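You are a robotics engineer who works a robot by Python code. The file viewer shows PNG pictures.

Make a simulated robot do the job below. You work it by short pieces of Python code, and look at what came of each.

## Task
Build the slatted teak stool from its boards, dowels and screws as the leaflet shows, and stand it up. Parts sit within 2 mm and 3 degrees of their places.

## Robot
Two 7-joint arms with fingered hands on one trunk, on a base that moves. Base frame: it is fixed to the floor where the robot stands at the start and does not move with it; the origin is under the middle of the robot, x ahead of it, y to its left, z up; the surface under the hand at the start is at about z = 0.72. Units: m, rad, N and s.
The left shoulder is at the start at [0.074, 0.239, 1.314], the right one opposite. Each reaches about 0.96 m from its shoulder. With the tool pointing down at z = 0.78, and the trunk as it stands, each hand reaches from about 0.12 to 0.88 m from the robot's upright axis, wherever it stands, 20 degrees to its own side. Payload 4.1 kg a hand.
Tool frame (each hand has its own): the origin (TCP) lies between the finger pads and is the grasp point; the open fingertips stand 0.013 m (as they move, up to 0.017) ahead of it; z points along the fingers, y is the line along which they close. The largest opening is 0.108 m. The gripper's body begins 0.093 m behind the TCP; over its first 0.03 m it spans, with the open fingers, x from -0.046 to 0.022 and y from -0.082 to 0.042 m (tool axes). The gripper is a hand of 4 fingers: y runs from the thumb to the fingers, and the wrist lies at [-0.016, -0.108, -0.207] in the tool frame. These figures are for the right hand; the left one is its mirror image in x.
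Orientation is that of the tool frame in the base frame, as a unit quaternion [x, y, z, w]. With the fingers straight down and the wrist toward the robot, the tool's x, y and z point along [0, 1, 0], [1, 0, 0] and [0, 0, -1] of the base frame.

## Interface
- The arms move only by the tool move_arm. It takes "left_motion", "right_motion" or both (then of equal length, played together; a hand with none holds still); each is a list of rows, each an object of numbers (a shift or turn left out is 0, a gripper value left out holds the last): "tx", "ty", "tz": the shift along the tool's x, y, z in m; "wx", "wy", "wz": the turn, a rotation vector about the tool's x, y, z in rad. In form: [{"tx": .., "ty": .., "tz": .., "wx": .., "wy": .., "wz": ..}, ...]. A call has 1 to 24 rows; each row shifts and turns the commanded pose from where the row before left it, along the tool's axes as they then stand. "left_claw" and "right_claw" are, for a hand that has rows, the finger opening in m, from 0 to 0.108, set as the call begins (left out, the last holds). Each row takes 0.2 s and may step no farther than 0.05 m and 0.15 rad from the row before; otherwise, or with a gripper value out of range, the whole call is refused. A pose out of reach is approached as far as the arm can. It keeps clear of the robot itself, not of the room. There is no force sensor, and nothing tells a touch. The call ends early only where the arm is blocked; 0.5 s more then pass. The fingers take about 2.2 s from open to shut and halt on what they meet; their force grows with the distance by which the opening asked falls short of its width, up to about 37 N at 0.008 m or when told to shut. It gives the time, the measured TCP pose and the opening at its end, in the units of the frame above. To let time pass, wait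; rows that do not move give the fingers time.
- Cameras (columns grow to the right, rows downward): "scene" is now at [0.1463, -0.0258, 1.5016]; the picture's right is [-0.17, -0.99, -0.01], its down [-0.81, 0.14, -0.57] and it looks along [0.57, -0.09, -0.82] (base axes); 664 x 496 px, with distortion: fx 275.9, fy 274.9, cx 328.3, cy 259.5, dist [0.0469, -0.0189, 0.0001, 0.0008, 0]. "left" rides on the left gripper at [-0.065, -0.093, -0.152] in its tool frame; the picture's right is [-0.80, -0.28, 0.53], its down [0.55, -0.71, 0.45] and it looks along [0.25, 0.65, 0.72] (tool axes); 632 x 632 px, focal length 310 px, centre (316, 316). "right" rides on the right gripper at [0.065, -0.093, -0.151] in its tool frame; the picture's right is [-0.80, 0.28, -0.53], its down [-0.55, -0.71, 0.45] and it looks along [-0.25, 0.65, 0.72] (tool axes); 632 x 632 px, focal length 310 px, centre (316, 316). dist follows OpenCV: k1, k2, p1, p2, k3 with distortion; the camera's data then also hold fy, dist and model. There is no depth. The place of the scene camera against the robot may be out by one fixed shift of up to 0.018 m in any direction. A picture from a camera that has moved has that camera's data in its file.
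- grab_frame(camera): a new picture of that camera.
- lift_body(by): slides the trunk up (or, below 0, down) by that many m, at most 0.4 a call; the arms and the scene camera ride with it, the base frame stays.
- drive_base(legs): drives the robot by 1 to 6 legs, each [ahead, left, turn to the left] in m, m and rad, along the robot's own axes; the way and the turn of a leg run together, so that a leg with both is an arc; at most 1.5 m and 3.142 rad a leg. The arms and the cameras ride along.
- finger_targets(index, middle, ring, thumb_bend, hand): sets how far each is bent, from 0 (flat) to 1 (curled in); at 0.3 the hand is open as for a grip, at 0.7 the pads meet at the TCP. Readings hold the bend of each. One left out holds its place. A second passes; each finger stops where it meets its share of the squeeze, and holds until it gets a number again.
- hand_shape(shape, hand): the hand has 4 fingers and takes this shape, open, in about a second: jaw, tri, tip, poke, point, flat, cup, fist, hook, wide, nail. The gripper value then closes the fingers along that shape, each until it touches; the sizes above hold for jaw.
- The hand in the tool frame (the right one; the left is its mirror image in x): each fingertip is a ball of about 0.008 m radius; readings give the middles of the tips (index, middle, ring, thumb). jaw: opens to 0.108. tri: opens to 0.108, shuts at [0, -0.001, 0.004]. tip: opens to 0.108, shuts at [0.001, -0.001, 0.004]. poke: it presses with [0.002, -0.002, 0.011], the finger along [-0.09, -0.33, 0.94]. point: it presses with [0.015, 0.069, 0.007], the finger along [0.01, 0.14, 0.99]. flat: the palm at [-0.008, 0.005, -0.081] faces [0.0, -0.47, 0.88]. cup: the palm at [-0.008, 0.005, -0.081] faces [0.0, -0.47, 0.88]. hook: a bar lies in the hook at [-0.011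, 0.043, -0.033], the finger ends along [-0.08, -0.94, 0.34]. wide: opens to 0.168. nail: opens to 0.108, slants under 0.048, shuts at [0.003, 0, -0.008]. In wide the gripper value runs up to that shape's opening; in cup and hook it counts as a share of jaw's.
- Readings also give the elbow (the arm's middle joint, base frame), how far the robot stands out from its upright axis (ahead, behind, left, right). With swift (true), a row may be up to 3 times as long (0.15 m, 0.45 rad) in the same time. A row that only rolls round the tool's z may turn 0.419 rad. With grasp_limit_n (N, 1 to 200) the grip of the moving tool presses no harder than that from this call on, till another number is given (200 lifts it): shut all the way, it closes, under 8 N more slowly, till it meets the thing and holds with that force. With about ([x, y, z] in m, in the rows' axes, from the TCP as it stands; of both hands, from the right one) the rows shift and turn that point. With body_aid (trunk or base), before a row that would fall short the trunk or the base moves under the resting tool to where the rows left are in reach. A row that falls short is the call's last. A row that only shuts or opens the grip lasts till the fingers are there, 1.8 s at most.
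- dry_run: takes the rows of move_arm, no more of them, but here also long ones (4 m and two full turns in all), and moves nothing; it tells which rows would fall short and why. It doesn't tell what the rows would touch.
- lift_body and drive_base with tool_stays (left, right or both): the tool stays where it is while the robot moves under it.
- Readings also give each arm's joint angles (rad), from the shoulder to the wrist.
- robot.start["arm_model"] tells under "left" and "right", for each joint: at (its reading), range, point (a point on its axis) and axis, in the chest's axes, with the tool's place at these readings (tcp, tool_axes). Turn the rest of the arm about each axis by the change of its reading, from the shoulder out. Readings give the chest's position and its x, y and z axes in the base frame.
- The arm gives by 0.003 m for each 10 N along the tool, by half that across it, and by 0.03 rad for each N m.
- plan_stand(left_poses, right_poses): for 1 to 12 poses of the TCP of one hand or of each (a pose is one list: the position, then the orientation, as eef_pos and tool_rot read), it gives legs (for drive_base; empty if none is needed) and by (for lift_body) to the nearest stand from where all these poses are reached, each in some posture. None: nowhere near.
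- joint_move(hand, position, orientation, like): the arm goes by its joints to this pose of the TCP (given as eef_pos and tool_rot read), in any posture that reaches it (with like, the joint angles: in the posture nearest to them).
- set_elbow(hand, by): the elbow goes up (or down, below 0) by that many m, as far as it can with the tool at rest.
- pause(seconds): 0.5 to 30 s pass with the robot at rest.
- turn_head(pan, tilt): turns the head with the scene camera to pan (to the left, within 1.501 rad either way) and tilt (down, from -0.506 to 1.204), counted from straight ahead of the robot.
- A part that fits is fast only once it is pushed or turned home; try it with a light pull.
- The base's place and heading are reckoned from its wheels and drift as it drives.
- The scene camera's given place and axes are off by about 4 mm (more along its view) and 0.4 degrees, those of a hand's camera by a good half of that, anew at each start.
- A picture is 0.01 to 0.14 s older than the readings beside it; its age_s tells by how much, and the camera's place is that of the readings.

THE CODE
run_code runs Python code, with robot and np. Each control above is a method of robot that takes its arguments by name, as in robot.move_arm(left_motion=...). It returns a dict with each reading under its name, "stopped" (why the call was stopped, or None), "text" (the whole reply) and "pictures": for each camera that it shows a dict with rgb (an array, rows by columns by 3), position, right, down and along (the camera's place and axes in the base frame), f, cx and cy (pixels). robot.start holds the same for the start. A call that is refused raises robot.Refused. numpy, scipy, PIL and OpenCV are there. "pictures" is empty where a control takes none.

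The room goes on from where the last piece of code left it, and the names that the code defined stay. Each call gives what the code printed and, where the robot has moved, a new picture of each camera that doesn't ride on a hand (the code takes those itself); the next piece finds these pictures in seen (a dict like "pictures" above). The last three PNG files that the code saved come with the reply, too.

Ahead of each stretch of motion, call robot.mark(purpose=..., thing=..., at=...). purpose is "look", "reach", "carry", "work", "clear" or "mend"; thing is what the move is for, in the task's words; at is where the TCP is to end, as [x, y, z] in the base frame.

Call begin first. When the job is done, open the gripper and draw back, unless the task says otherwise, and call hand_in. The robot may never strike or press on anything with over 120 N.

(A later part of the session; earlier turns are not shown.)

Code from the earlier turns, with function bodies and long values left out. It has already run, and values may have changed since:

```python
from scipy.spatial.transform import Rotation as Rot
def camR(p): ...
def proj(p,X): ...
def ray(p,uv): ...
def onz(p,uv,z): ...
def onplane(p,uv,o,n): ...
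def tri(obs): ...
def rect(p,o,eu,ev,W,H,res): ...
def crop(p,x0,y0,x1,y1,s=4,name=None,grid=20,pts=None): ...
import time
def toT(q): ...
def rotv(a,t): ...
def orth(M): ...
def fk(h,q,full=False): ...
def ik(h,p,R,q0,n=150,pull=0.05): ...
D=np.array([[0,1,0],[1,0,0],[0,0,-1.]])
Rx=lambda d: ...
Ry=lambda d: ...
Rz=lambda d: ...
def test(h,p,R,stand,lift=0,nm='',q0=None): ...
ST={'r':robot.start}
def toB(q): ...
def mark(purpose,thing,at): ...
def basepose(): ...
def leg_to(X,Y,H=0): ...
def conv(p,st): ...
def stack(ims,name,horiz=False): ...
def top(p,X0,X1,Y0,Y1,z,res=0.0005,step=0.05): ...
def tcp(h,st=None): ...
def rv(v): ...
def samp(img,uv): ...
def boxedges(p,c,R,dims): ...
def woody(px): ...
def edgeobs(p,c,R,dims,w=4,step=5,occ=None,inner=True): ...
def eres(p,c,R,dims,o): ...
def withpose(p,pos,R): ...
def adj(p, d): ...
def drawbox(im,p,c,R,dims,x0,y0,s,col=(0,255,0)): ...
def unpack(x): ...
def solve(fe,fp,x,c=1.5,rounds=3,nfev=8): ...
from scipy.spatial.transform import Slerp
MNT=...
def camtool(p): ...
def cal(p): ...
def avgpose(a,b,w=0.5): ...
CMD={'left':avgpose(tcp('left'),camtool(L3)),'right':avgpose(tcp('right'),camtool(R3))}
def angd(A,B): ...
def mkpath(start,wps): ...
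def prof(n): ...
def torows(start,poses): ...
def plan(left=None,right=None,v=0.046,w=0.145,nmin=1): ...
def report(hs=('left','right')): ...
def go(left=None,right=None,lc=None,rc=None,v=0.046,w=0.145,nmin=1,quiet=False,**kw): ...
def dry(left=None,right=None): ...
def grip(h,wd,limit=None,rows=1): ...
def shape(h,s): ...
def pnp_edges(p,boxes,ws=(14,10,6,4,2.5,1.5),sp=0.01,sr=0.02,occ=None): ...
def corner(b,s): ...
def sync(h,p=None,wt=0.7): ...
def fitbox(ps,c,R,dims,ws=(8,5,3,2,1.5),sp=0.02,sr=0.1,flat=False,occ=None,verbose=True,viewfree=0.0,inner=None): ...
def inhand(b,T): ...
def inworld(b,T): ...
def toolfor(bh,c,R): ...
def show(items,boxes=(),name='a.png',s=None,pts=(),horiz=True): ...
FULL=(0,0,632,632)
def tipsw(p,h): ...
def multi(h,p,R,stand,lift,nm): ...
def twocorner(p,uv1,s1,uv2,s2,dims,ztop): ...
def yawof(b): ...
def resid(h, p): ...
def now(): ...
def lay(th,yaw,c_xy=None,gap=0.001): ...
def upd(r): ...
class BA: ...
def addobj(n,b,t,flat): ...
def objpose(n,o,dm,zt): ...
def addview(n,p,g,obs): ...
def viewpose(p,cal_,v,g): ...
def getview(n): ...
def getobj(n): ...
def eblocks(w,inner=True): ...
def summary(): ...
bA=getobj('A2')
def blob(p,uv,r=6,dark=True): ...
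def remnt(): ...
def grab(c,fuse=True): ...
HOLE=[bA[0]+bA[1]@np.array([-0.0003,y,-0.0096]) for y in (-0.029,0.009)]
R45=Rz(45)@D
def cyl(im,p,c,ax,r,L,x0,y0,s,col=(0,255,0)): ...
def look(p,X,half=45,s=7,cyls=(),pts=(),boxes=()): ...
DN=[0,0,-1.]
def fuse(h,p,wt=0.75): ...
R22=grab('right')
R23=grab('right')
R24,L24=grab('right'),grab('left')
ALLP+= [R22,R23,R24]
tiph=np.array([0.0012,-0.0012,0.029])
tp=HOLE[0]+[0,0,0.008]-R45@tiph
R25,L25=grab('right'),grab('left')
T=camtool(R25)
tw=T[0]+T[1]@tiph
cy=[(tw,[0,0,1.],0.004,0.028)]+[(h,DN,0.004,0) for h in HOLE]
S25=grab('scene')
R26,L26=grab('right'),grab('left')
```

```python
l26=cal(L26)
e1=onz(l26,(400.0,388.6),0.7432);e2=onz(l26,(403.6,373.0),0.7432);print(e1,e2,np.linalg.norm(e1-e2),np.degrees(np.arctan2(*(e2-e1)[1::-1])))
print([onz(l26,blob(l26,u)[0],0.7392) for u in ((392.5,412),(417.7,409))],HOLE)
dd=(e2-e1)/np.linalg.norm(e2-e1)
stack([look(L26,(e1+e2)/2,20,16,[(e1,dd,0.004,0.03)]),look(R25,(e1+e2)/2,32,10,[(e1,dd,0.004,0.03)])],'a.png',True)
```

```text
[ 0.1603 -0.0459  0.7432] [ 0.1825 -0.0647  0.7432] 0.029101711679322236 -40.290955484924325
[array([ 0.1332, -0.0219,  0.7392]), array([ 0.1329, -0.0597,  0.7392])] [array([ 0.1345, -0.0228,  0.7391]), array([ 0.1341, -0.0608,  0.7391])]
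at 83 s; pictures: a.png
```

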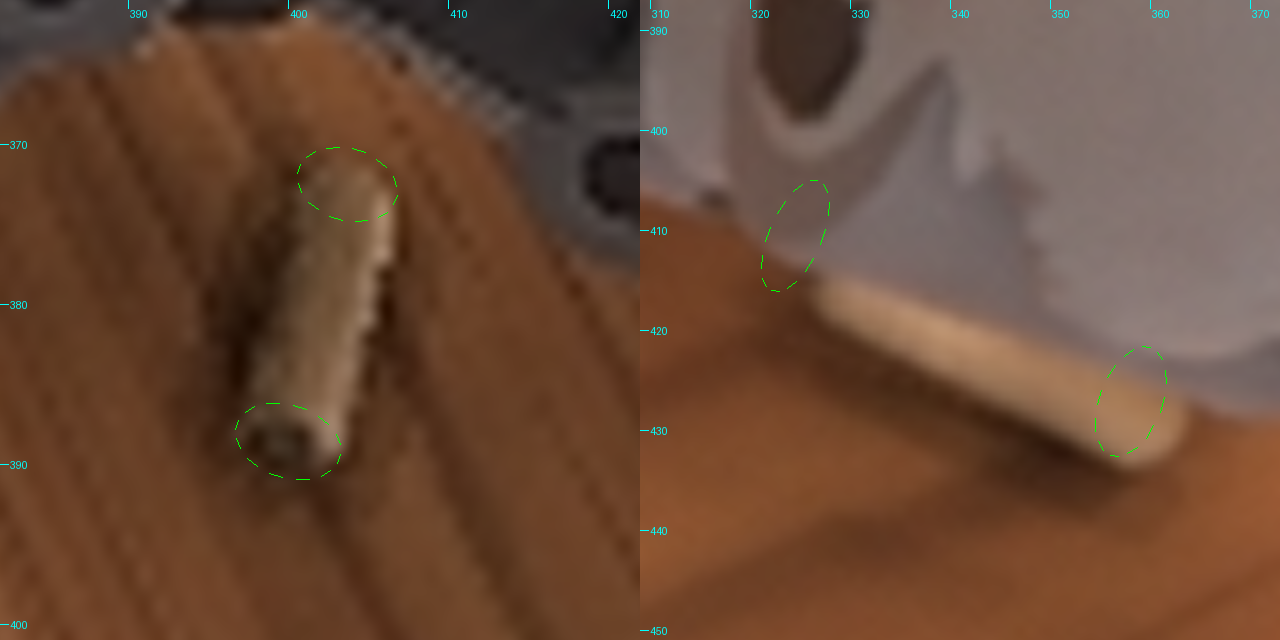

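```python
ALLP+=[R25,R26,L25]
fuse('right',R26,0.6)
e1=e1+[0.0013,-0.0011,0]; e2=e1+dd*0.030
G=e2-dd*0.0095
Rg=Rz(49.7)@D@rotv([0,1,0],np.radians(20)); print(Rg, Rg.T@(-dd))
mid_t=np.array([0.002,0,-0.005])
mark('mend','dowel',G)
go(right=[(G-Rg@mid_t+[0,0,0.022],Rg)],rc=0.018,nmin=9)
print(ST['r']['right_fingertips'])
R27,L27=grab('right'),grab('left')
tt=tipsw(R27,'right')
stack([look(R27,G,45,8,[(e1,dd,0.004,0.03)],[tt[0],tt[3]]),look(L27,G+[0,0,0.01],36,10,[(e1,dd,0.004,0.03)],[tt[0],tt[3]])],'a.png',True)
```

```text
[[-0.7167  0.6468 -0.2608]
 [ 0.6078  0.7627  0.2212]
 [ 0.342   0.     -0.9397]] [ 0.9397 -0.0002  0.342 ]
rows 9 t 85.4
right tcp [ 0.1764 -0.0593  0.7601] off(mm) [-1.   1.1  0.3] rot(mrad) [ 1. -1.  3.] grip 0.0183 q [ 0.68  0.61 -1.5   1.41  1.22 -0.28  0.1 ]
[[0.0024, 0.0169, -0.0072], [-0.0101, -0.0041, -0.0497], [-0.0272, -0.0079, -0.0591], [0.0012, -0.0166, -0.0091]]
at 85 s; pictures: scene, a.png
```

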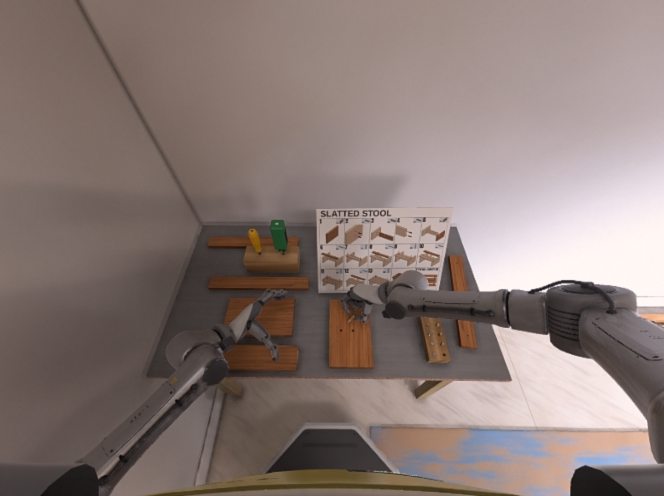

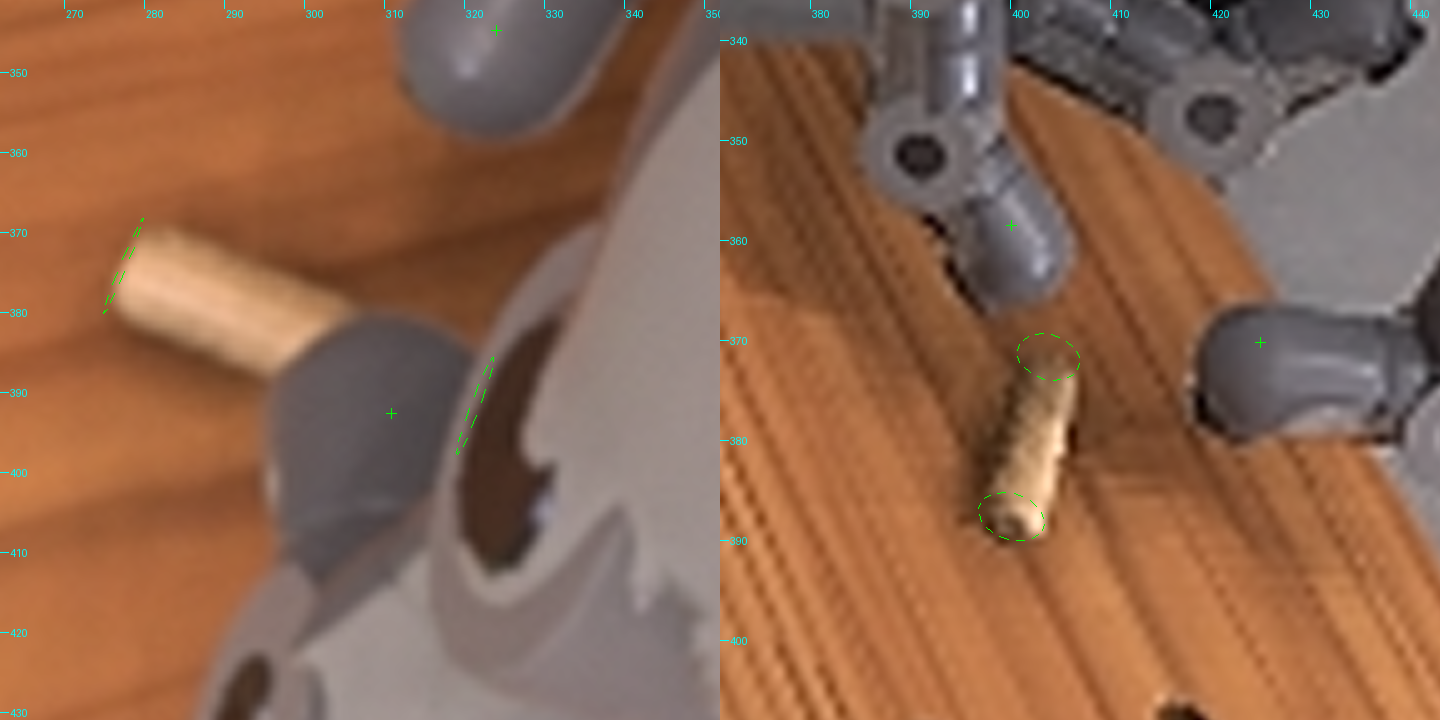

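```python
fuse('right',R27,0.7)
mid_t=np.array([0.0018,0.0,-0.0081])
tp=np.r_[G[:2],0.7392+0.0055]-Rg@mid_t
go(right=[(tp,Rg)],v=0.011); print(ST['r']['right_fingertips'])
R28,L28=grab('right'),grab('left')
r=grip('right',0.0,limit=5); print(r['t']); report(['right'])
R29=grab('right')
go(right=[(tp+[0,0,0.022],Rg)],v=0.008); print(ST['r']['right_fingertips'])
R30,L30=grab('right'),grab('left')
tt=tipsw(R30,'right'); m=(tt[0]+tt[3])/2
stack([look(R28,G,40,5,[(e1,dd,0.004,0.03)]),look(R29,G,40,5,[(e1,dd,0.004,0.03)]),look(L28,G,25,8,[(e1,dd,0.004,0.03)])],'a.png',True)
stack([look(R30,m,40,8,[],[tt[0],tt[3]]),look(L30,m,32,10,[],[tt[0],tt[3]])],'b.png',True)
```

```text
rows 3 t 86.5
right tcp [ 0.176  -0.0588  0.7395] off(mm) [-0.5  0.7  3. ] rot(mrad) [ 2. -5.  1.] grip 0.0205 q [ 0.71  0.56 -1.56  1.32  1.36 -0.22 -0.01]
[[0.0031, 0.0168, -0.0079], [-0.0101, -0.0041, -0.0497], [-0.0272, -0.0079, -0.0591], [0.001, -0.0169, -0.0098]]
right grip 0.0137 bend [0.74, 0.97, 0.99, 0.31] tips [[0.0029, 0.0094, -0.0099], [-0.0091, -0.0042, -0.058], [-0.0267, -0.0065, -0.0665], [0.0031, -0.0106, -0.0112]]
87.2
right tcp [ 0.1766 -0.0602  0.7384] off(mm) [ 0.2 -0.6  1.9] rot(mrad) [-3. -1.  1.] grip 0.0137 q [ 0.71  0.56 -1.56  1.32  1.35 -0.23 -0.01]
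rows 3 t 88.3
right tcp [ 0.1754 -0.0585  0.7562] off(mm) [-1.1  1.1 -2.3] rot(mrad) [-1. -1.  0.] grip 0.0 q [ 0.69  0.6  -1.51  1.4   1.21 -0.27  0.11]
[[0.0029, 0.007, -0.0059], [-0.0091, -0.0042, -0.0505], [-0.0268, -0.0064, -0.06], [0.0018, -0.0065, -0.0081]]
at 88 s; pictures: scene, a.png, b.png
```

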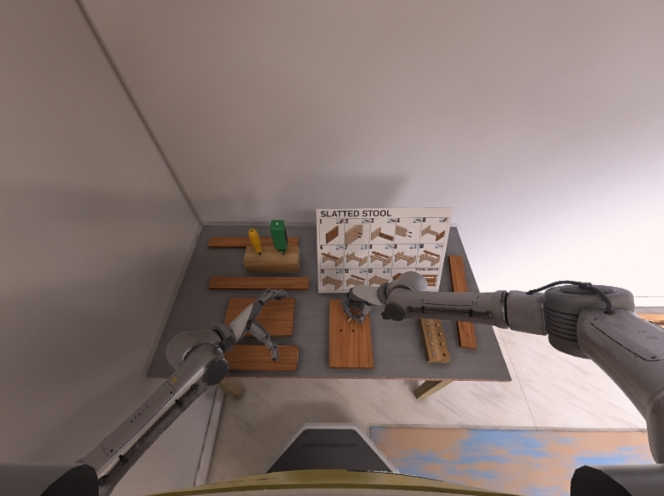

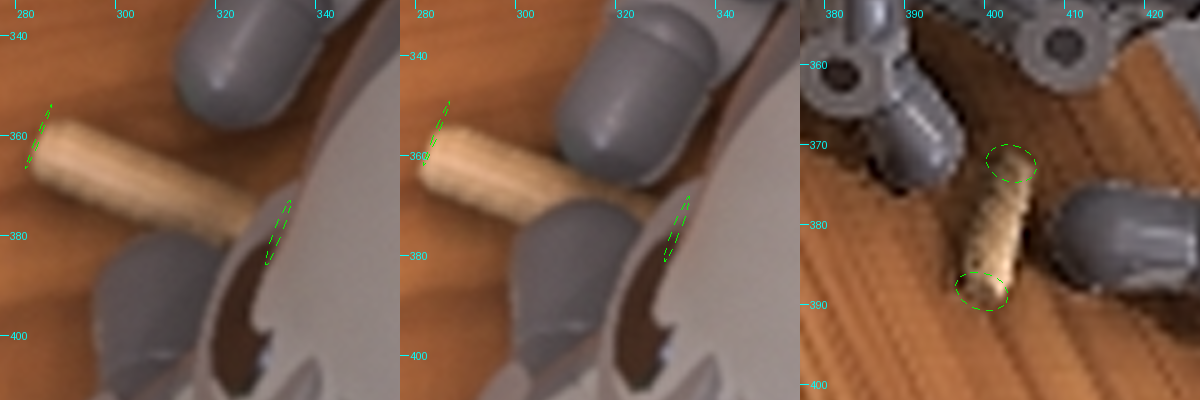

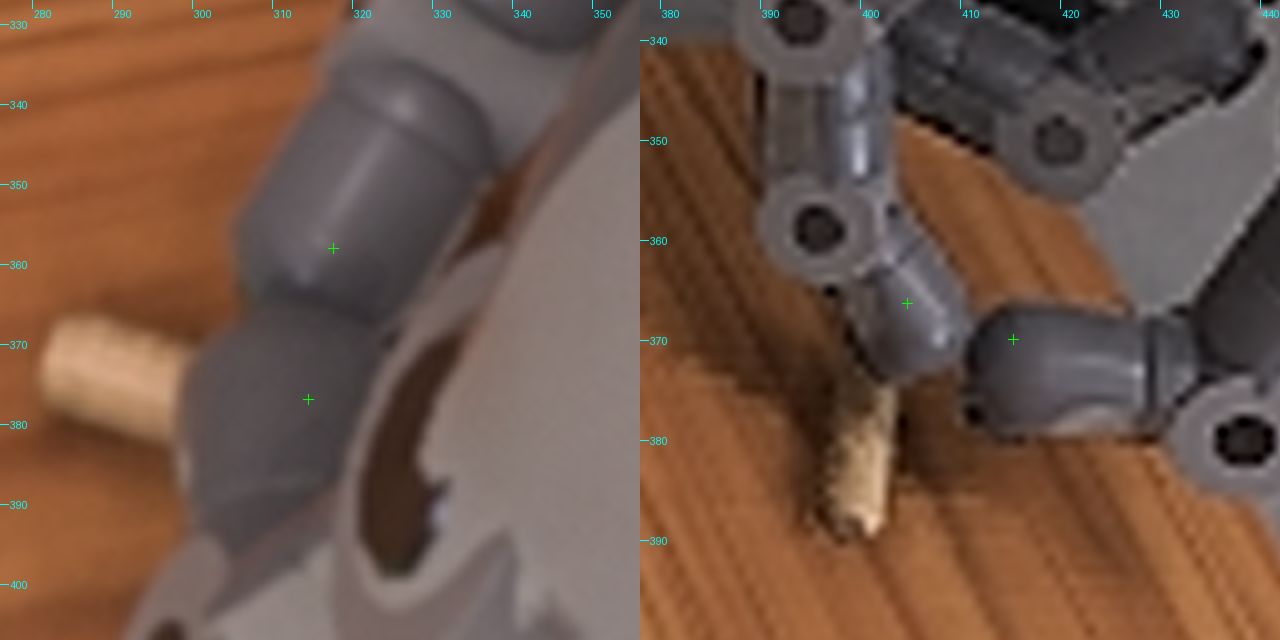

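```python
ALLP+=[R27,R28,R30]
r30=cal(R30)
print(onz(r30,(282.5,372.5),0.7432),e1, onz(cal(R27),(277.5,374),0.7432),onz(cal(R28),(284.5,360.5),0.7432))
l30=cal(L30); a=onz(l30,(398.5,388.3),0.7432); b=onz(l30,(402,376),0.7432); print(a,b,np.degrees(np.arctan2(*(b-a)[1::-1])))
fuse('right',R30,0.7)
Rg=Rz(49.7)@D@rotv([0,1,0],np.radians(10))
G=onz(r30,(282.5,372.5),0.7432)+dd*0.0205
go(right=[(np.r_[G[:2],0.7392+0.020]-Rg@mid_t,Rg)],rc=0.018,nmin=3)
R31,L31=grab('right'),grab('left'); print(ST['r']['right_fingertips'])
e1=G-dd*0.0205
tt=tipsw(R31,'right')
stack([look(R31,G,45,7,[(e1,dd,0.004,0.03)],[tt[0],tt[3]]),look(L31,G+[0,0,0.005],30,10.5,[(e1,dd,0.004,0.03)],[tt[0],tt[3]])],'a.png',True)
```

```text
[ 0.1629 -0.0472  0.7432] [ 0.1616 -0.047   0.7432] [ 0.1617 -0.0469  0.7432] [ 0.1615 -0.0471  0.7432]
[ 0.1615 -0.0448  0.7432] [ 0.1788 -0.0604  0.7432] -42.13973562716337
rows 3 t 89.3
right tcp [ 0.1778 -0.0604  0.7515] off(mm) [-1.   0.4  0.6] rot(mrad) [ 1.  5. -4.] grip 0.0182 q [ 0.52  0.56 -1.33  1.43  0.71 -0.42  0.31]
[[0.0018, 0.0163, -0.0082], [-0.0091, -0.0042, -0.0505], [-0.0268, -0.0064, -0.06], [0.001, -0.0167, -0.0092]]
at 89 s; pictures: scene, a.png
```

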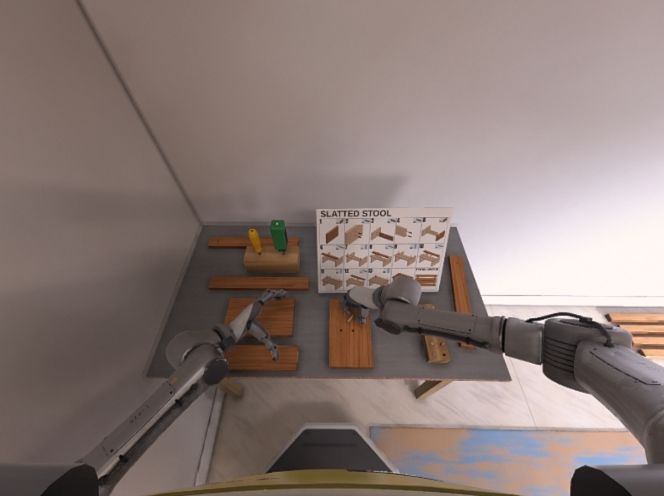

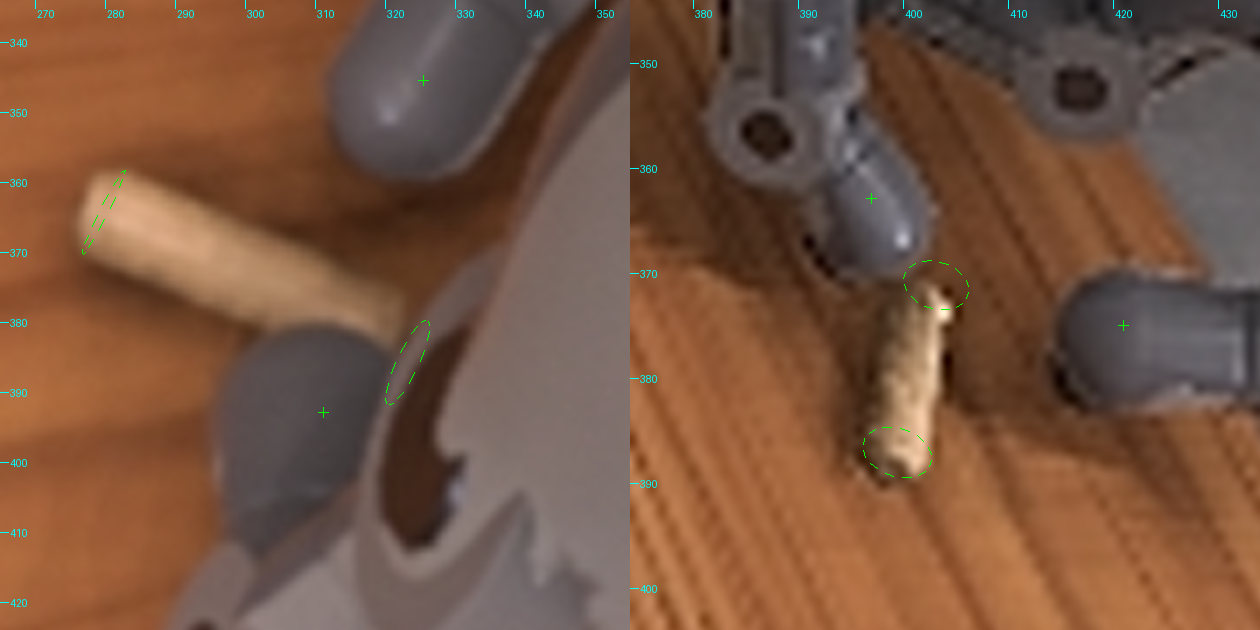

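```python
fuse('right',R31,0.6)
G=G-dd*0.0008
tp=np.r_[G[:2],0.7392+0.004]-Rg@np.array([0.002,0,-0.0087])
go(right=[(tp,Rg)],v=0.009); print(ST['r']['right_fingertips'])
r=grip('right',0.0,limit=5,rows=5); print(r['t']); report(['right'])
R32,L32=grab('right'),grab('left')
go(right=[(tp+[0,0,0.016],Rg)],v=0.005); print(ST['r']['right_fingertips'])
R33,L33=grab('right'),grab('left')
tt=tipsw(R33,'right'); m=(tt[0]+tt[3])/2
stack([look(R32,G,35,5.5),look(L32,G,20,9.6),look(R33,m,35,5.5,[],[tt[0],tt[3]]),look(L33,m,20,9.6,[],[tt[0],tt[3]])],'a.png',True)
```

```text
rows 2 t 90.1
right tcp [ 0.1792 -0.0591  0.7387] off(mm) [0.9 1.2 4.4] rot(mrad) [ 2. -1. -4.] grip 0.0204 q [ 0.53  0.54 -1.34  1.37  0.73 -0.38  0.28]
[[0.0017, 0.0163, -0.0084], [-0.0091, -0.0042, -0.0505], [-0.0268, -0.0064, -0.06], [0.0006, -0.0174, -0.0097]]
right grip 0.0142 bend [0.73, 0.99, 1.0, 0.31] tips [[0.0025, 0.0092, -0.0103], [-0.0085, -0.0036, -0.0607], [-0.0268, -0.0056, -0.0693], [0.0029, -0.0113, -0.011]]
91.3
right tcp [ 0.1796 -0.0593  0.7365] off(mm) [1.3 1.  2.2] rot(mrad) [-0.  0. -4.] grip 0.0142 q [ 0.53  0.54 -1.35  1.37  0.73 -0.38  0.28]
rows 5 t 92.9
right tcp [ 0.1784 -0.0613  0.7506] off(mm) [ 0.1 -1.   0.3] rot(mrad) [2. 0. 2.] grip 0.0053 q [ 0.54  0.57 -1.36  1.43  0.7  -0.39  0.34]
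[[0.0027, 0.0093, -0.008], [-0.0088, -0.0032, -0.0596], [-0.0265, -0.0055, -0.066], [0.0019, -0.0099, -0.0097]]
at 93 s; pictures: scene, a.png
```

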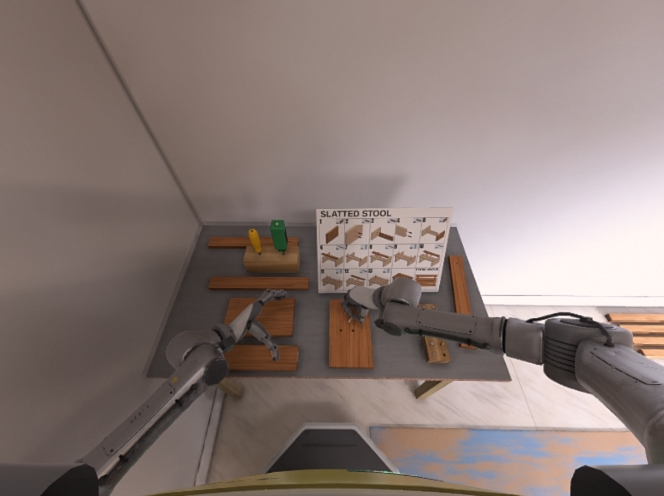

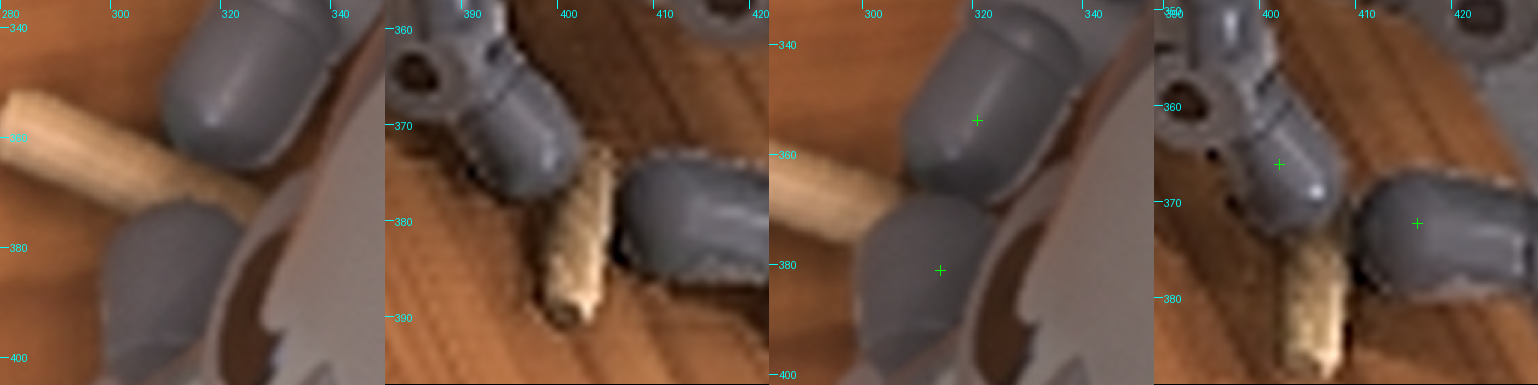

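```python
R33,L33=grab('right'),grab('left')
stack([look(R33,m,50,7.5),look(L33,m,25,15)],'a.png',True)
```

```text
at 93 s; pictures: a.png
```

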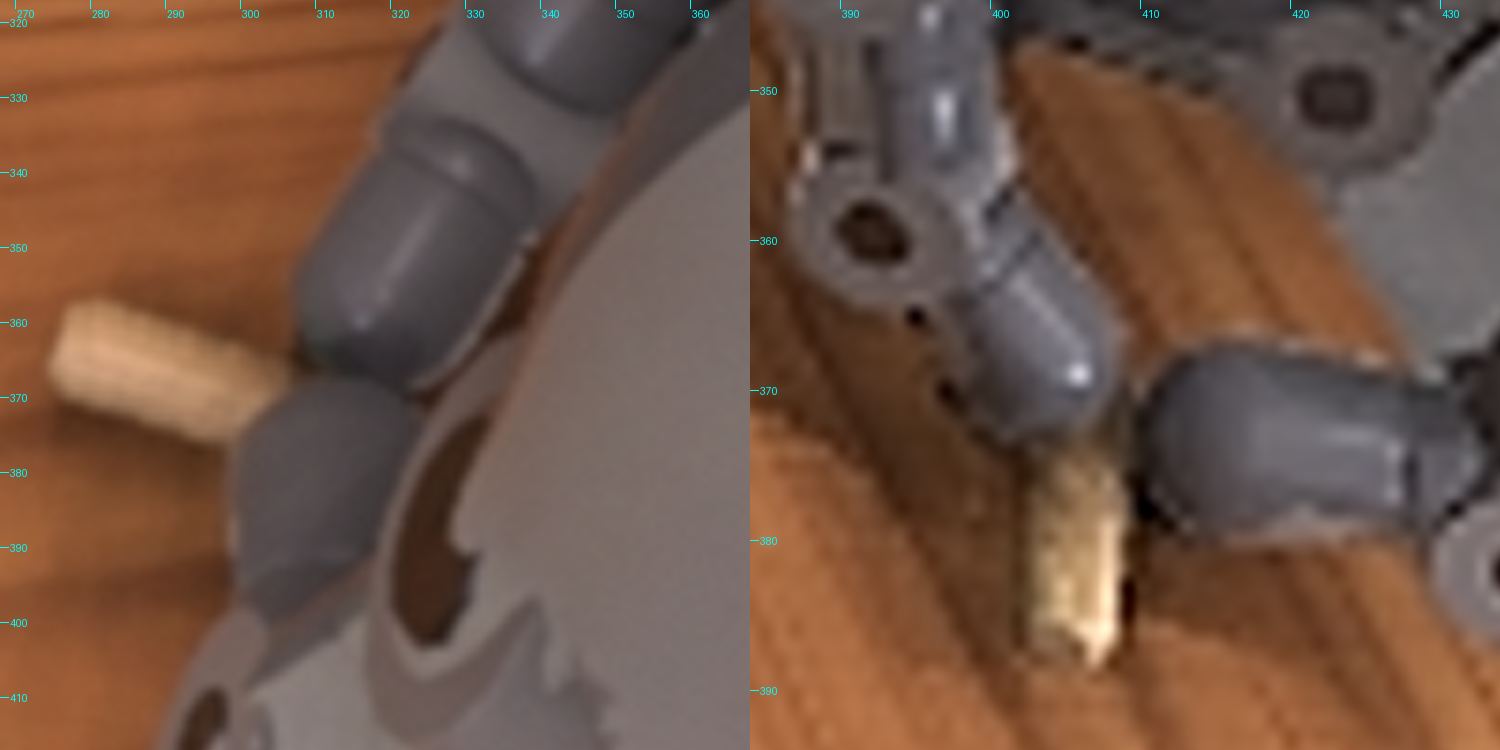

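```python
def axis2(obs):
    N=[np.cross(ray(p,a),ray(p,b)) for p,a,b in obs]; d=np.cross(N[0],N[1]); return d/np.linalg.norm(d)
r33,l33=cal(R33),cal(L33)
X,e=tri([(r33,(276.8,362.2)),(l33,(405.6,386.8))]); print(X,e)
u=axis2([(r33,(276.8,362.2),(301,370.3)),(l33,(405.6,386.8),(405.9,374))]); u*=np.sign(u@(-dd)); print(u)
T=camtool(R33); print(T[1].T@(X-T[0]),T[1].T@u,T[1].T@(X-0.03*u-T[0]), X-0.03*u)
```

```text
[ 0.159  -0.0498  0.7505] [array([-0.1,  0. ]), array([-0., -0.])]
[-0.852   0.5233 -0.0147]
[ 0.0219 -0.004   0.0042] [ 0.9709 -0.1504  0.1863] [-0.0073  0.0005 -0.0014] [ 0.1846 -0.0655  0.751 ]
at 93 s; pictures: none, as the robot has not moved
```

```python
ALLP+=[R31,R32,R33]
tiph=T[1].T@(X-T[0]); ut=T[1].T@u
def align(ut,az_axis,az):   # tool turn that takes ut to -Z, with the tool axis az_axis at this azimuth
    a=np.array(az_axis,float);a=a-ut*(a@ut);a/=np.linalg.norm(a); h=np.array([np.cos(np.radians(az)),np.sin(np.radians(az)),0]);dn=np.array([0,0,-1.])
    return np.stack([dn,h,np.cross(dn,h)],1)@np.stack([ut,a,np.cross(ut,a)],1).T
Ri=align(ut,[0,0,1],-15); print(Ri)
tp=HOLE[0]+[0,0,0.014]-Ri@tiph
print('camera',tp+Ri@MNT['right'][0],'wrist',tp+Ri@np.array([-0.016,-0.108,-0.207]))
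fuse('right',R33,0.6)
p0,R0_=CMD['right']; sl=Slerp([0,1],Rot.from_matrix([R0_,Ri]))
rw=[(p0+[-0.005,0.004,0.015],sl(0.12).as_matrix()),(np.r_[(p0*0.4+tp*0.6)[:2],0.785],sl(0.55).as_matrix()),(tp+[0,0,0.008],sl(0.9).as_matrix()),(tp,Ri)]
for q,Q in plan(None,rw)[0]['right']: print(q,'cam',q+Q@MNT['right'][0])
dry(None,rw)
```

```text
[[-0.1382  0.2833  0.949 ]
 [ 0.1955  0.9472 -0.2543]
 [-0.9709  0.1504 -0.1863]]
camera [-0.0436 -0.0588  0.7279] wrist [-0.0901 -0.075   0.8136]
[ 0.1766 -0.0593  0.7574] cam [ 0.0786 -0.1024  0.9123]
[ 0.1729 -0.0563  0.7665] cam [ 0.0574 -0.0932  0.9106]
[ 0.1689 -0.0529  0.7724] cam [ 0.0373 -0.0844  0.9033]
[ 0.1647 -0.0491  0.7776] cam [ 0.0186 -0.0763  0.8931]
[ 0.1604 -0.0451  0.7816] cam [ 0.0017 -0.0692  0.88  ]
[ 0.156  -0.0411  0.7842] cam [-0.0131 -0.0633  0.8638]
[ 0.1517 -0.0372  0.785 ] cam [-0.0255 -0.0586  0.8447]
[ 0.1465 -0.0326  0.7849] cam [-0.0363 -0.0545  0.8239]
[ 0.1409 -0.0277  0.7847] cam [-0.045  -0.0513  0.8024]
[ 0.1365 -0.0237  0.7843] cam [-0.0498 -0.0503  0.7808]
[ 0.1347 -0.0222  0.7838] cam [-0.0494 -0.0528  0.7592]
[ 0.1347 -0.0222  0.7793] cam [-0.046  -0.0566  0.7394]
[ 0.1347 -0.0222  0.7758] cam [-0.0436 -0.0588  0.7279]
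13 every row is in reach
right fingertips at the last pose, as now bent (base frame): [[0.796, 0.048, 0.775], [0.768, 0.09, 0.795], [0.763, 0.092, 0.813], [0.778, 0.044, 0.774]]
at 93 s; pictures: scene
```

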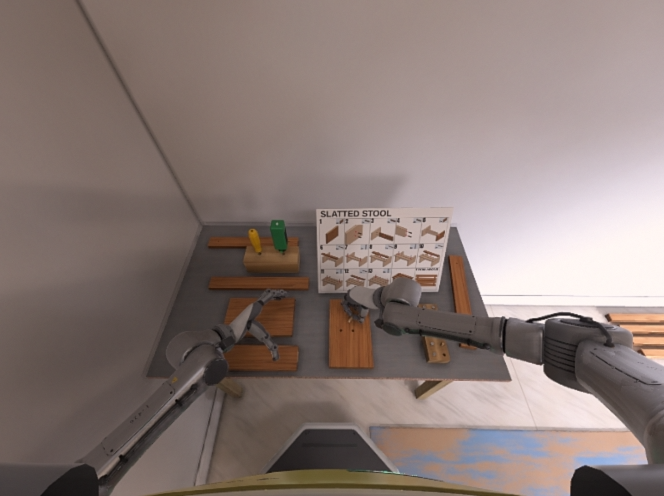

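```python
mark('mend','dowel',tp-[0,0,0.02])
go(right=rw[:2]+[(tp+[0,0,0.008],Ri)],w=0.13); print(ST['r']['right_fingertips'])
R34,L34=grab('right'),grab('left')
T=camtool(R34); tw=T[0]+T[1]@tiph; uw=T[1]@ut; print(tw-HOLE[0],uw)
cy=[(tw,-uw,0.004,0.03)]+[(h,DN,0.004,0) for h in HOLE]
stack([look(R34,tw,45,8,cy),look(L34,tw,30,12,cy)],'a.png',True)
crop(L34,330,280,632,600,2.5,'b.png')
```

```text
rows 14 t 96.9
right tcp [ 0.1358 -0.023   0.7833] off(mm) [ 1.1 -0.8 -0.5] rot(mrad) [4. 1. 1.] grip 0.0 q [ 0.06  0.25 -1.    0.99 -2.2  -0.81  1.32]
[[0.0036, 0.0071, -0.0068], [-0.0097, -0.0036, -0.0578], [-0.0263, -0.0072, -0.0661], [0.0013, -0.0075, -0.0089]]
[ 0.0006 -0.0011  0.0208] [-0.0006  0.0037 -1.    ]
at 97 s; pictures: scene, a.png, b.png
```

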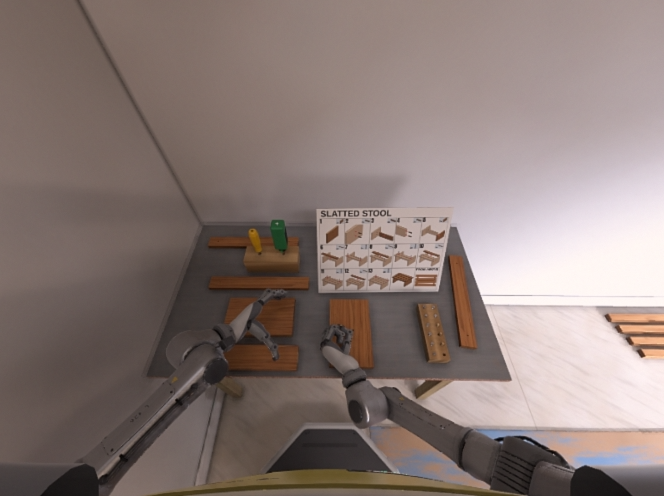

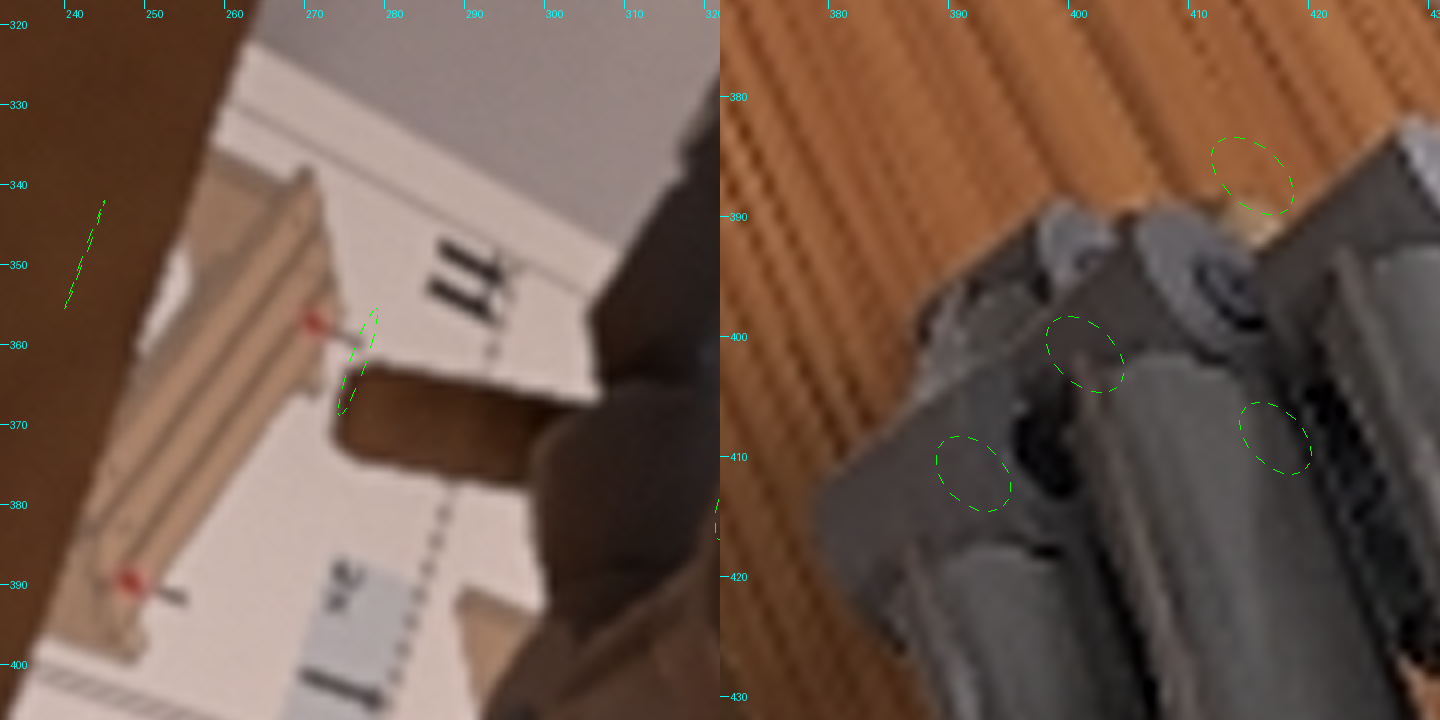

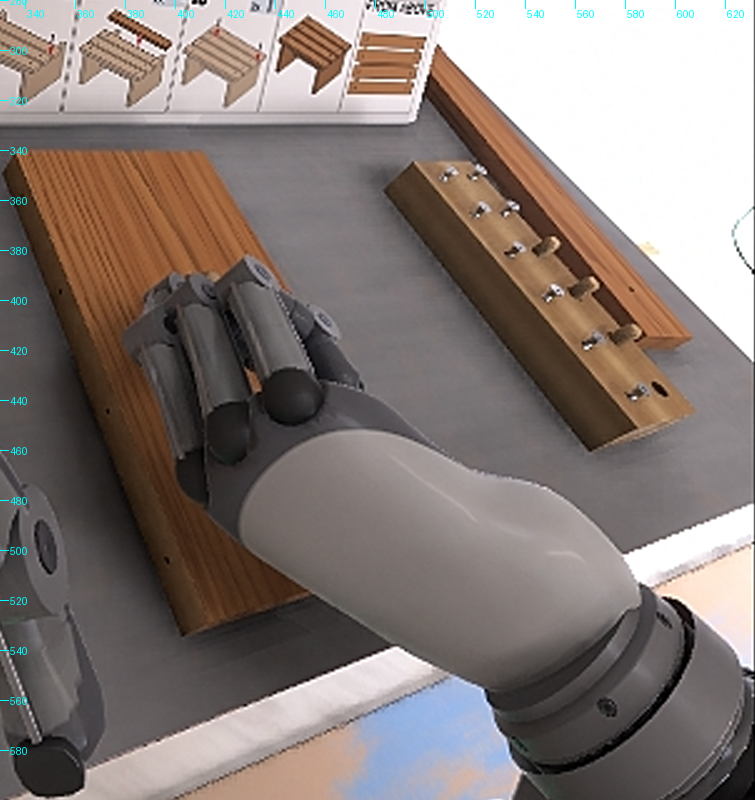

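```python
sync('left',L34,0.5)
mark('look','dowel',(0.22,0.11,0.803))
go(left=[((0.22,0.11,0.803),Rx(-85)@D)])
R35,L35=grab('right'),grab('left')
stack([look(R35,tw,40,9,cy),look(L35,tw+[0,0,0.005],30,12,cy)],'a.png',True)
```

```text
rows 5 t 99.2
left tcp [0.2199 0.1079 0.8044] off(mm) [-0.1 -2.1  1.4] rot(mrad) [ 4. -1. -3.] grip 0.1563 q [ 0.53  0.41 -1.72  0.74  1.    1.02  1.58]
at 99 s; pictures: scene, a.png
```

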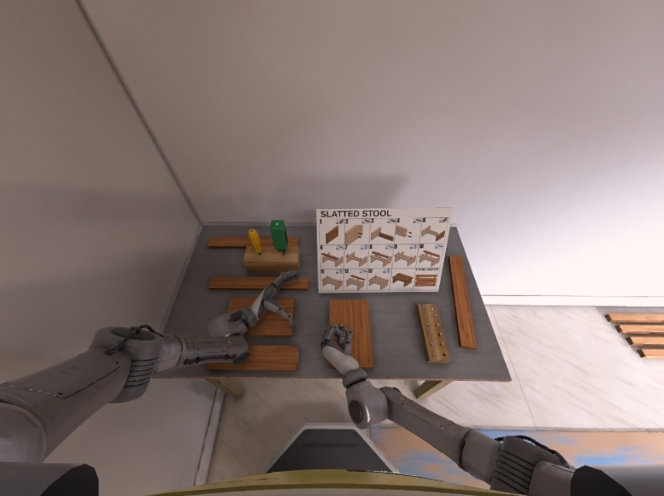

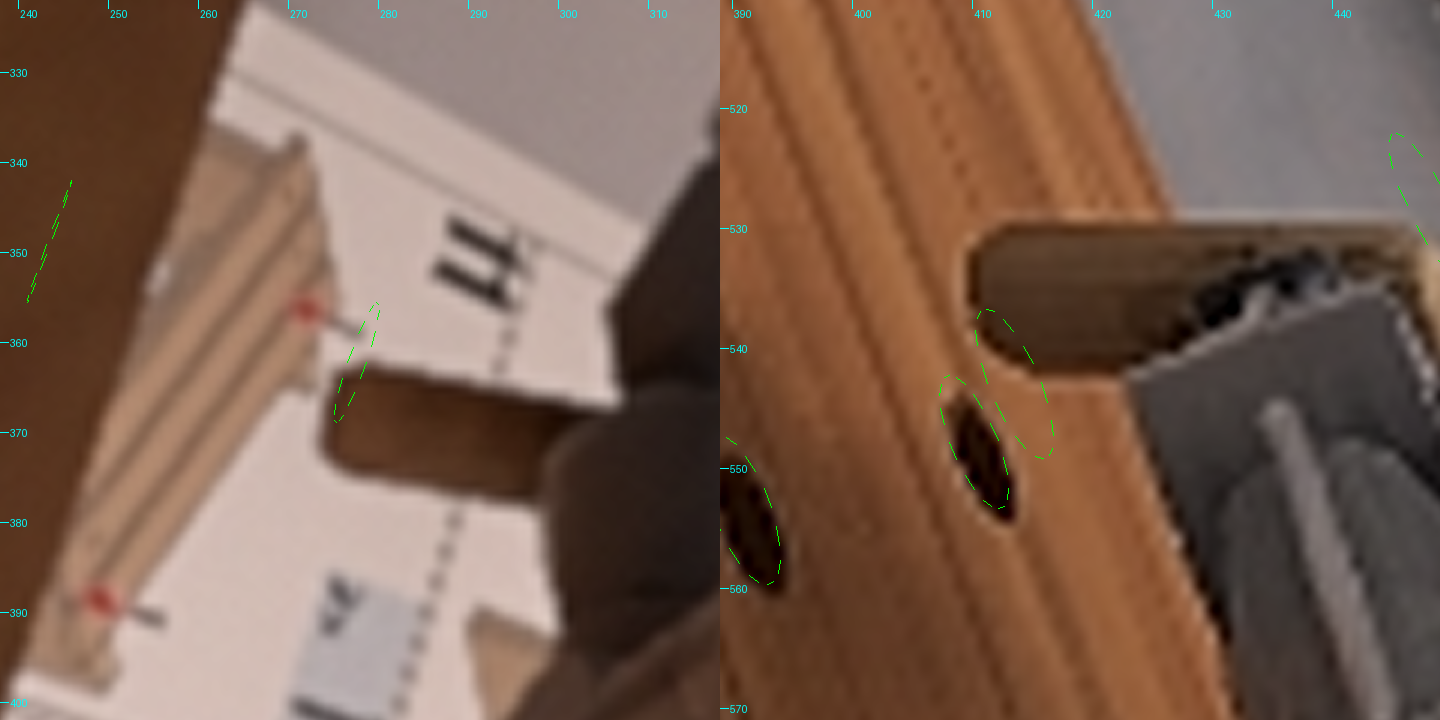

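```python
def tie(p,boxes,pts=(),ws=(3,2,1.5),sp=0.0006,sr=0.0015,occ=None):
    q=cal(p);d=np.zeros(6)
    for w in ws:
        qq=adj(q,d); O=[edgeobs(qq,*b,w=w,occ=occ) for b in boxes]; n=sum(len(o) for o in O); sg=0.4*np.sqrt(max(1,n/60))
        fe=lambda d:np.concatenate([eres(adj(q,d),*b,o) for b,o in zip(boxes,O)]+[np.zeros(0)])/sg
        fp=lambda d:np.concatenate([d[:3]/sp,d[3:]/sr]+[(proj(adj(q,d),X)-uv)/0.2 for X,uv in pts])
        d,s=solve(fe,fp,d,c=0.6/sg,rounds=2)
    print(p['cam'],'tie',np.round(d*1e3,1),n,np.round(np.median(np.abs(fe(d)))*sg,2) if n else '',[np.round(proj(adj(q,d),X)-uv,1) for X,uv in pts])
    return adj(q,d)
hp=[(h,blob(L35,proj(cal(L35),h)+[0,0.8],8)[0]) for h in HOLE]
l35=tie(L35,[bA],hp); r35=tie(R35,[bA])
X,e=tri([(r35,(274.0,368.0)),(l35,(411.0,535.8))]); print(X-HOLE[0],e)
u=axis2([(r35,(275,368.2),(300,372.3)),(l35,(411,535.8),(445,535.9))]); u*=np.sign(-u[2]); print(u)
T=camtool(R35); print(T[1].T@(X-T[0]),T[1].T@u,T[1].T@(X-0.0205*u-T[0]))
stack([look(R35,X,35,9,[(X,-u,0.004,0.03)]),look(L35,X+[0,0,0.008],30,10.5,[(X,-u,0.004,0.03)])],'a.png',True)
```

```text
left tie [-0.7 -0.7 -0.3  2.5  1.3  1. ] 53 0.07 [array([0.1, 0.2]), array([-0.1, -0.2])]
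right tie [0.  0.6 1.  0.6 0.4 0. ] 165 0.17 []
[ 0.0063 -0.0037  0.0205] [array([-0.6, -0.6]), array([ 0.6, -0.2])]
[ 0.2932 -0.0925 -0.9516]
[ 0.0205 -0.0048  0.0101] [ 0.8638 -0.1515  0.4805] [ 0.0028 -0.0017  0.0002]
at 99 s; pictures: a.png
```

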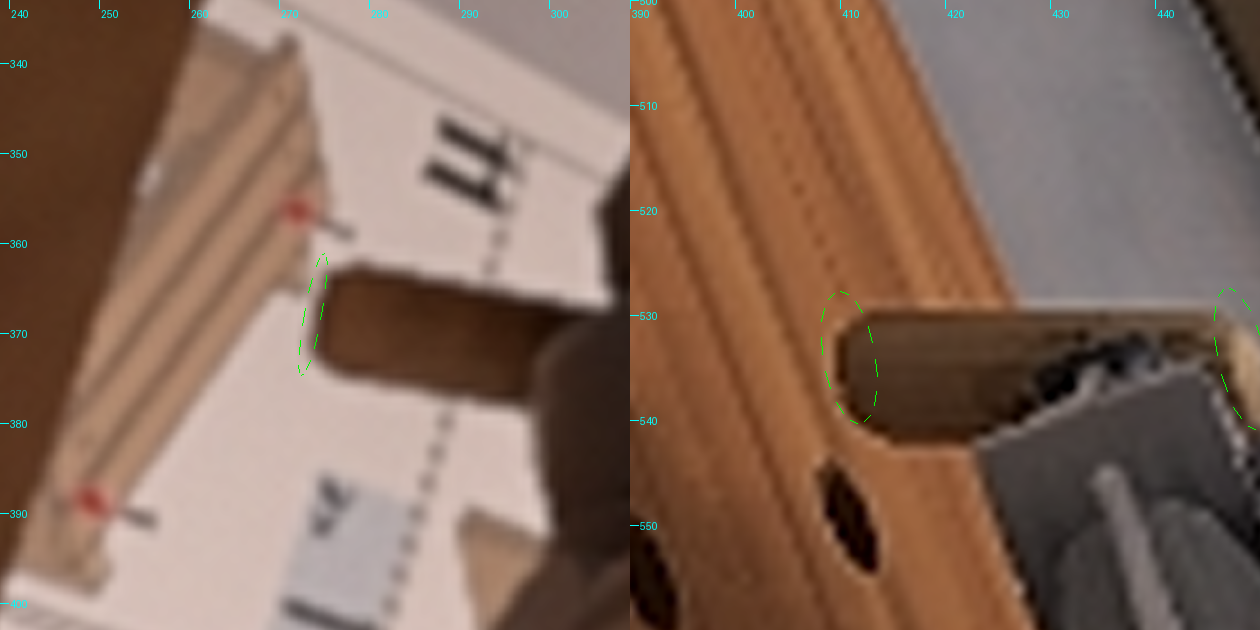

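```python
def rot2(a,b):
    a=np.array(a,float)/np.linalg.norm(a);b=np.array(b,float)/np.linalg.norm(b);c=np.cross(a,b);n=np.linalg.norm(c)
    return np.eye(3) if n<1e-9 else rotv(c,np.arctan2(n,a@b))
def corr(h,X,Xt,Q=np.eye(3)):
    p,R=CMD[h]; return (np.array(Xt)+Q@(p-X),Q@R)
Q=rot2(u,DN); Xt=HOLE[0]+[0,0,0.004]
mark('mend','dowel',corr('right',X,Xt,Q)[0]-[0,0,0.012])
go(right=[corr('right',X,Xt,Q)],w=0.09,v=0.008); print(ST['r']['right_fingertips'])
R36,L36=grab('right'),grab('left')
cy=[(Xt,[0,0,1.],0.004,0.03),(HOLE[0],DN,0.004,0)]
def look(p,X,half=45,s=7,cyls=(),pts=(),boxes=(),q=None):
    q=q or cal(p);u=proj(q,X);x0,y0=round(u[0]-half),round(u[1]-half)
    im=crop(p,x0,y0,x0+2*half,y0+2*half,s,grid=10 if s>6 else 20,pts=[proj(q,x) for x in pts])
    for c in cyls: cyl(im,q,*c,x0,y0,s)
    for b in boxes: drawbox(im,q,*b,x0,y0,s)
    return im
r36=tie(R36,[bA]); l36=withpose(L36,l35['position'],camR(l35))
stack([look(R36,Xt+[0,0,0.005],30,12,cy,q=r36),look(L36,Xt+[0,0,0.01],30,12,cy,q=l36)],'a.png',True)
```

```text
rows 5 t 100.7
right tcp [ 0.1368 -0.0214  0.7671] off(mm) [ 1.  -0.5 -1.2] rot(mrad) [-3. -2. -1.] grip 0.0 q [ 0.    0.27 -0.91  1.16 -2.   -0.47  1.25]
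[[0.0039, 0.0071, -0.0085], [-0.0097, -0.0036, -0.0578], [-0.0263, -0.0072, -0.0661], [0.0025, -0.0092, -0.0082]]
right tie [ 0.5 -1.1  0.5  0.7  0.3 -0.5] 167 0.17 []
at 101 s; pictures: scene, a.png
```

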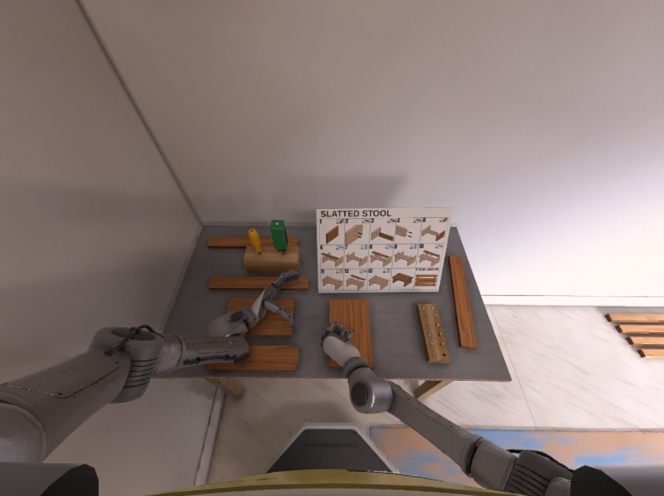

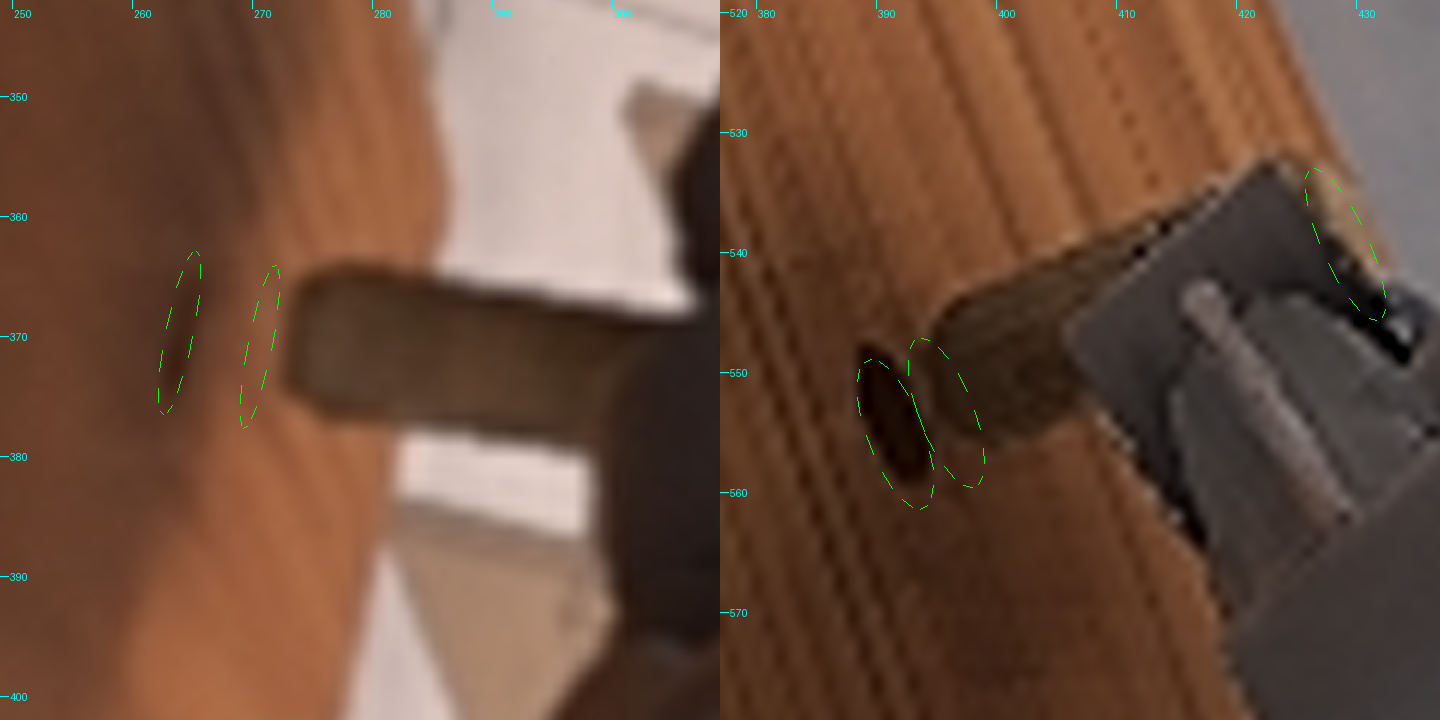

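```python
def settle(): time.sleep(0.4)
R36,L36=grab('right'),grab('left')
hp=[(HOLE[0],blob(L36,(391,553.5),8)[0])]; print(hp)
l36=tie(L36,[bA],hp); r36=tie(R36,[bA],[(HOLE[0],(264.2,369.6))])
X,e=tri([(r36,(273.5,370.2)),(l36,(396.6,550.7))]); print(X-HOLE[0],e)
u=axis2([(r36,(275,370.4),(298,373.7)),(l36,(399,549.7),(409,545.6))]); u*=np.sign(-u[2]); print(u)
cy=[(X,-u,0.004,0.03),(HOLE[0],DN,0.004,0)]
stack([look(R36,Xt+[0,0,0.005],25,14,cy,q=r36),look(L36,Xt+[0,0,0.01],25,14,cy,q=l36)],'a.png',True)
```

```text
[(array([ 0.1345, -0.0228,  0.7391]), array([392.5971, 553.0931]))]
left tie [-0.8 -0.  -0.5  0.9  2.6  3. ] 59 0.12 [array([-0.9,  0.4])]
right tie [ 0.5 -1.1  0.5  0.6  0.2 -0.5] 164 0.18 [array([-0.2,  0.1])]
[0.0004 0.0008 0.0054] [array([-0.2, -0.1]), array([ 0.1, -0.1])]
[ 0.0109 -0.0257 -0.9996]
at 101 s; pictures: a.png
```

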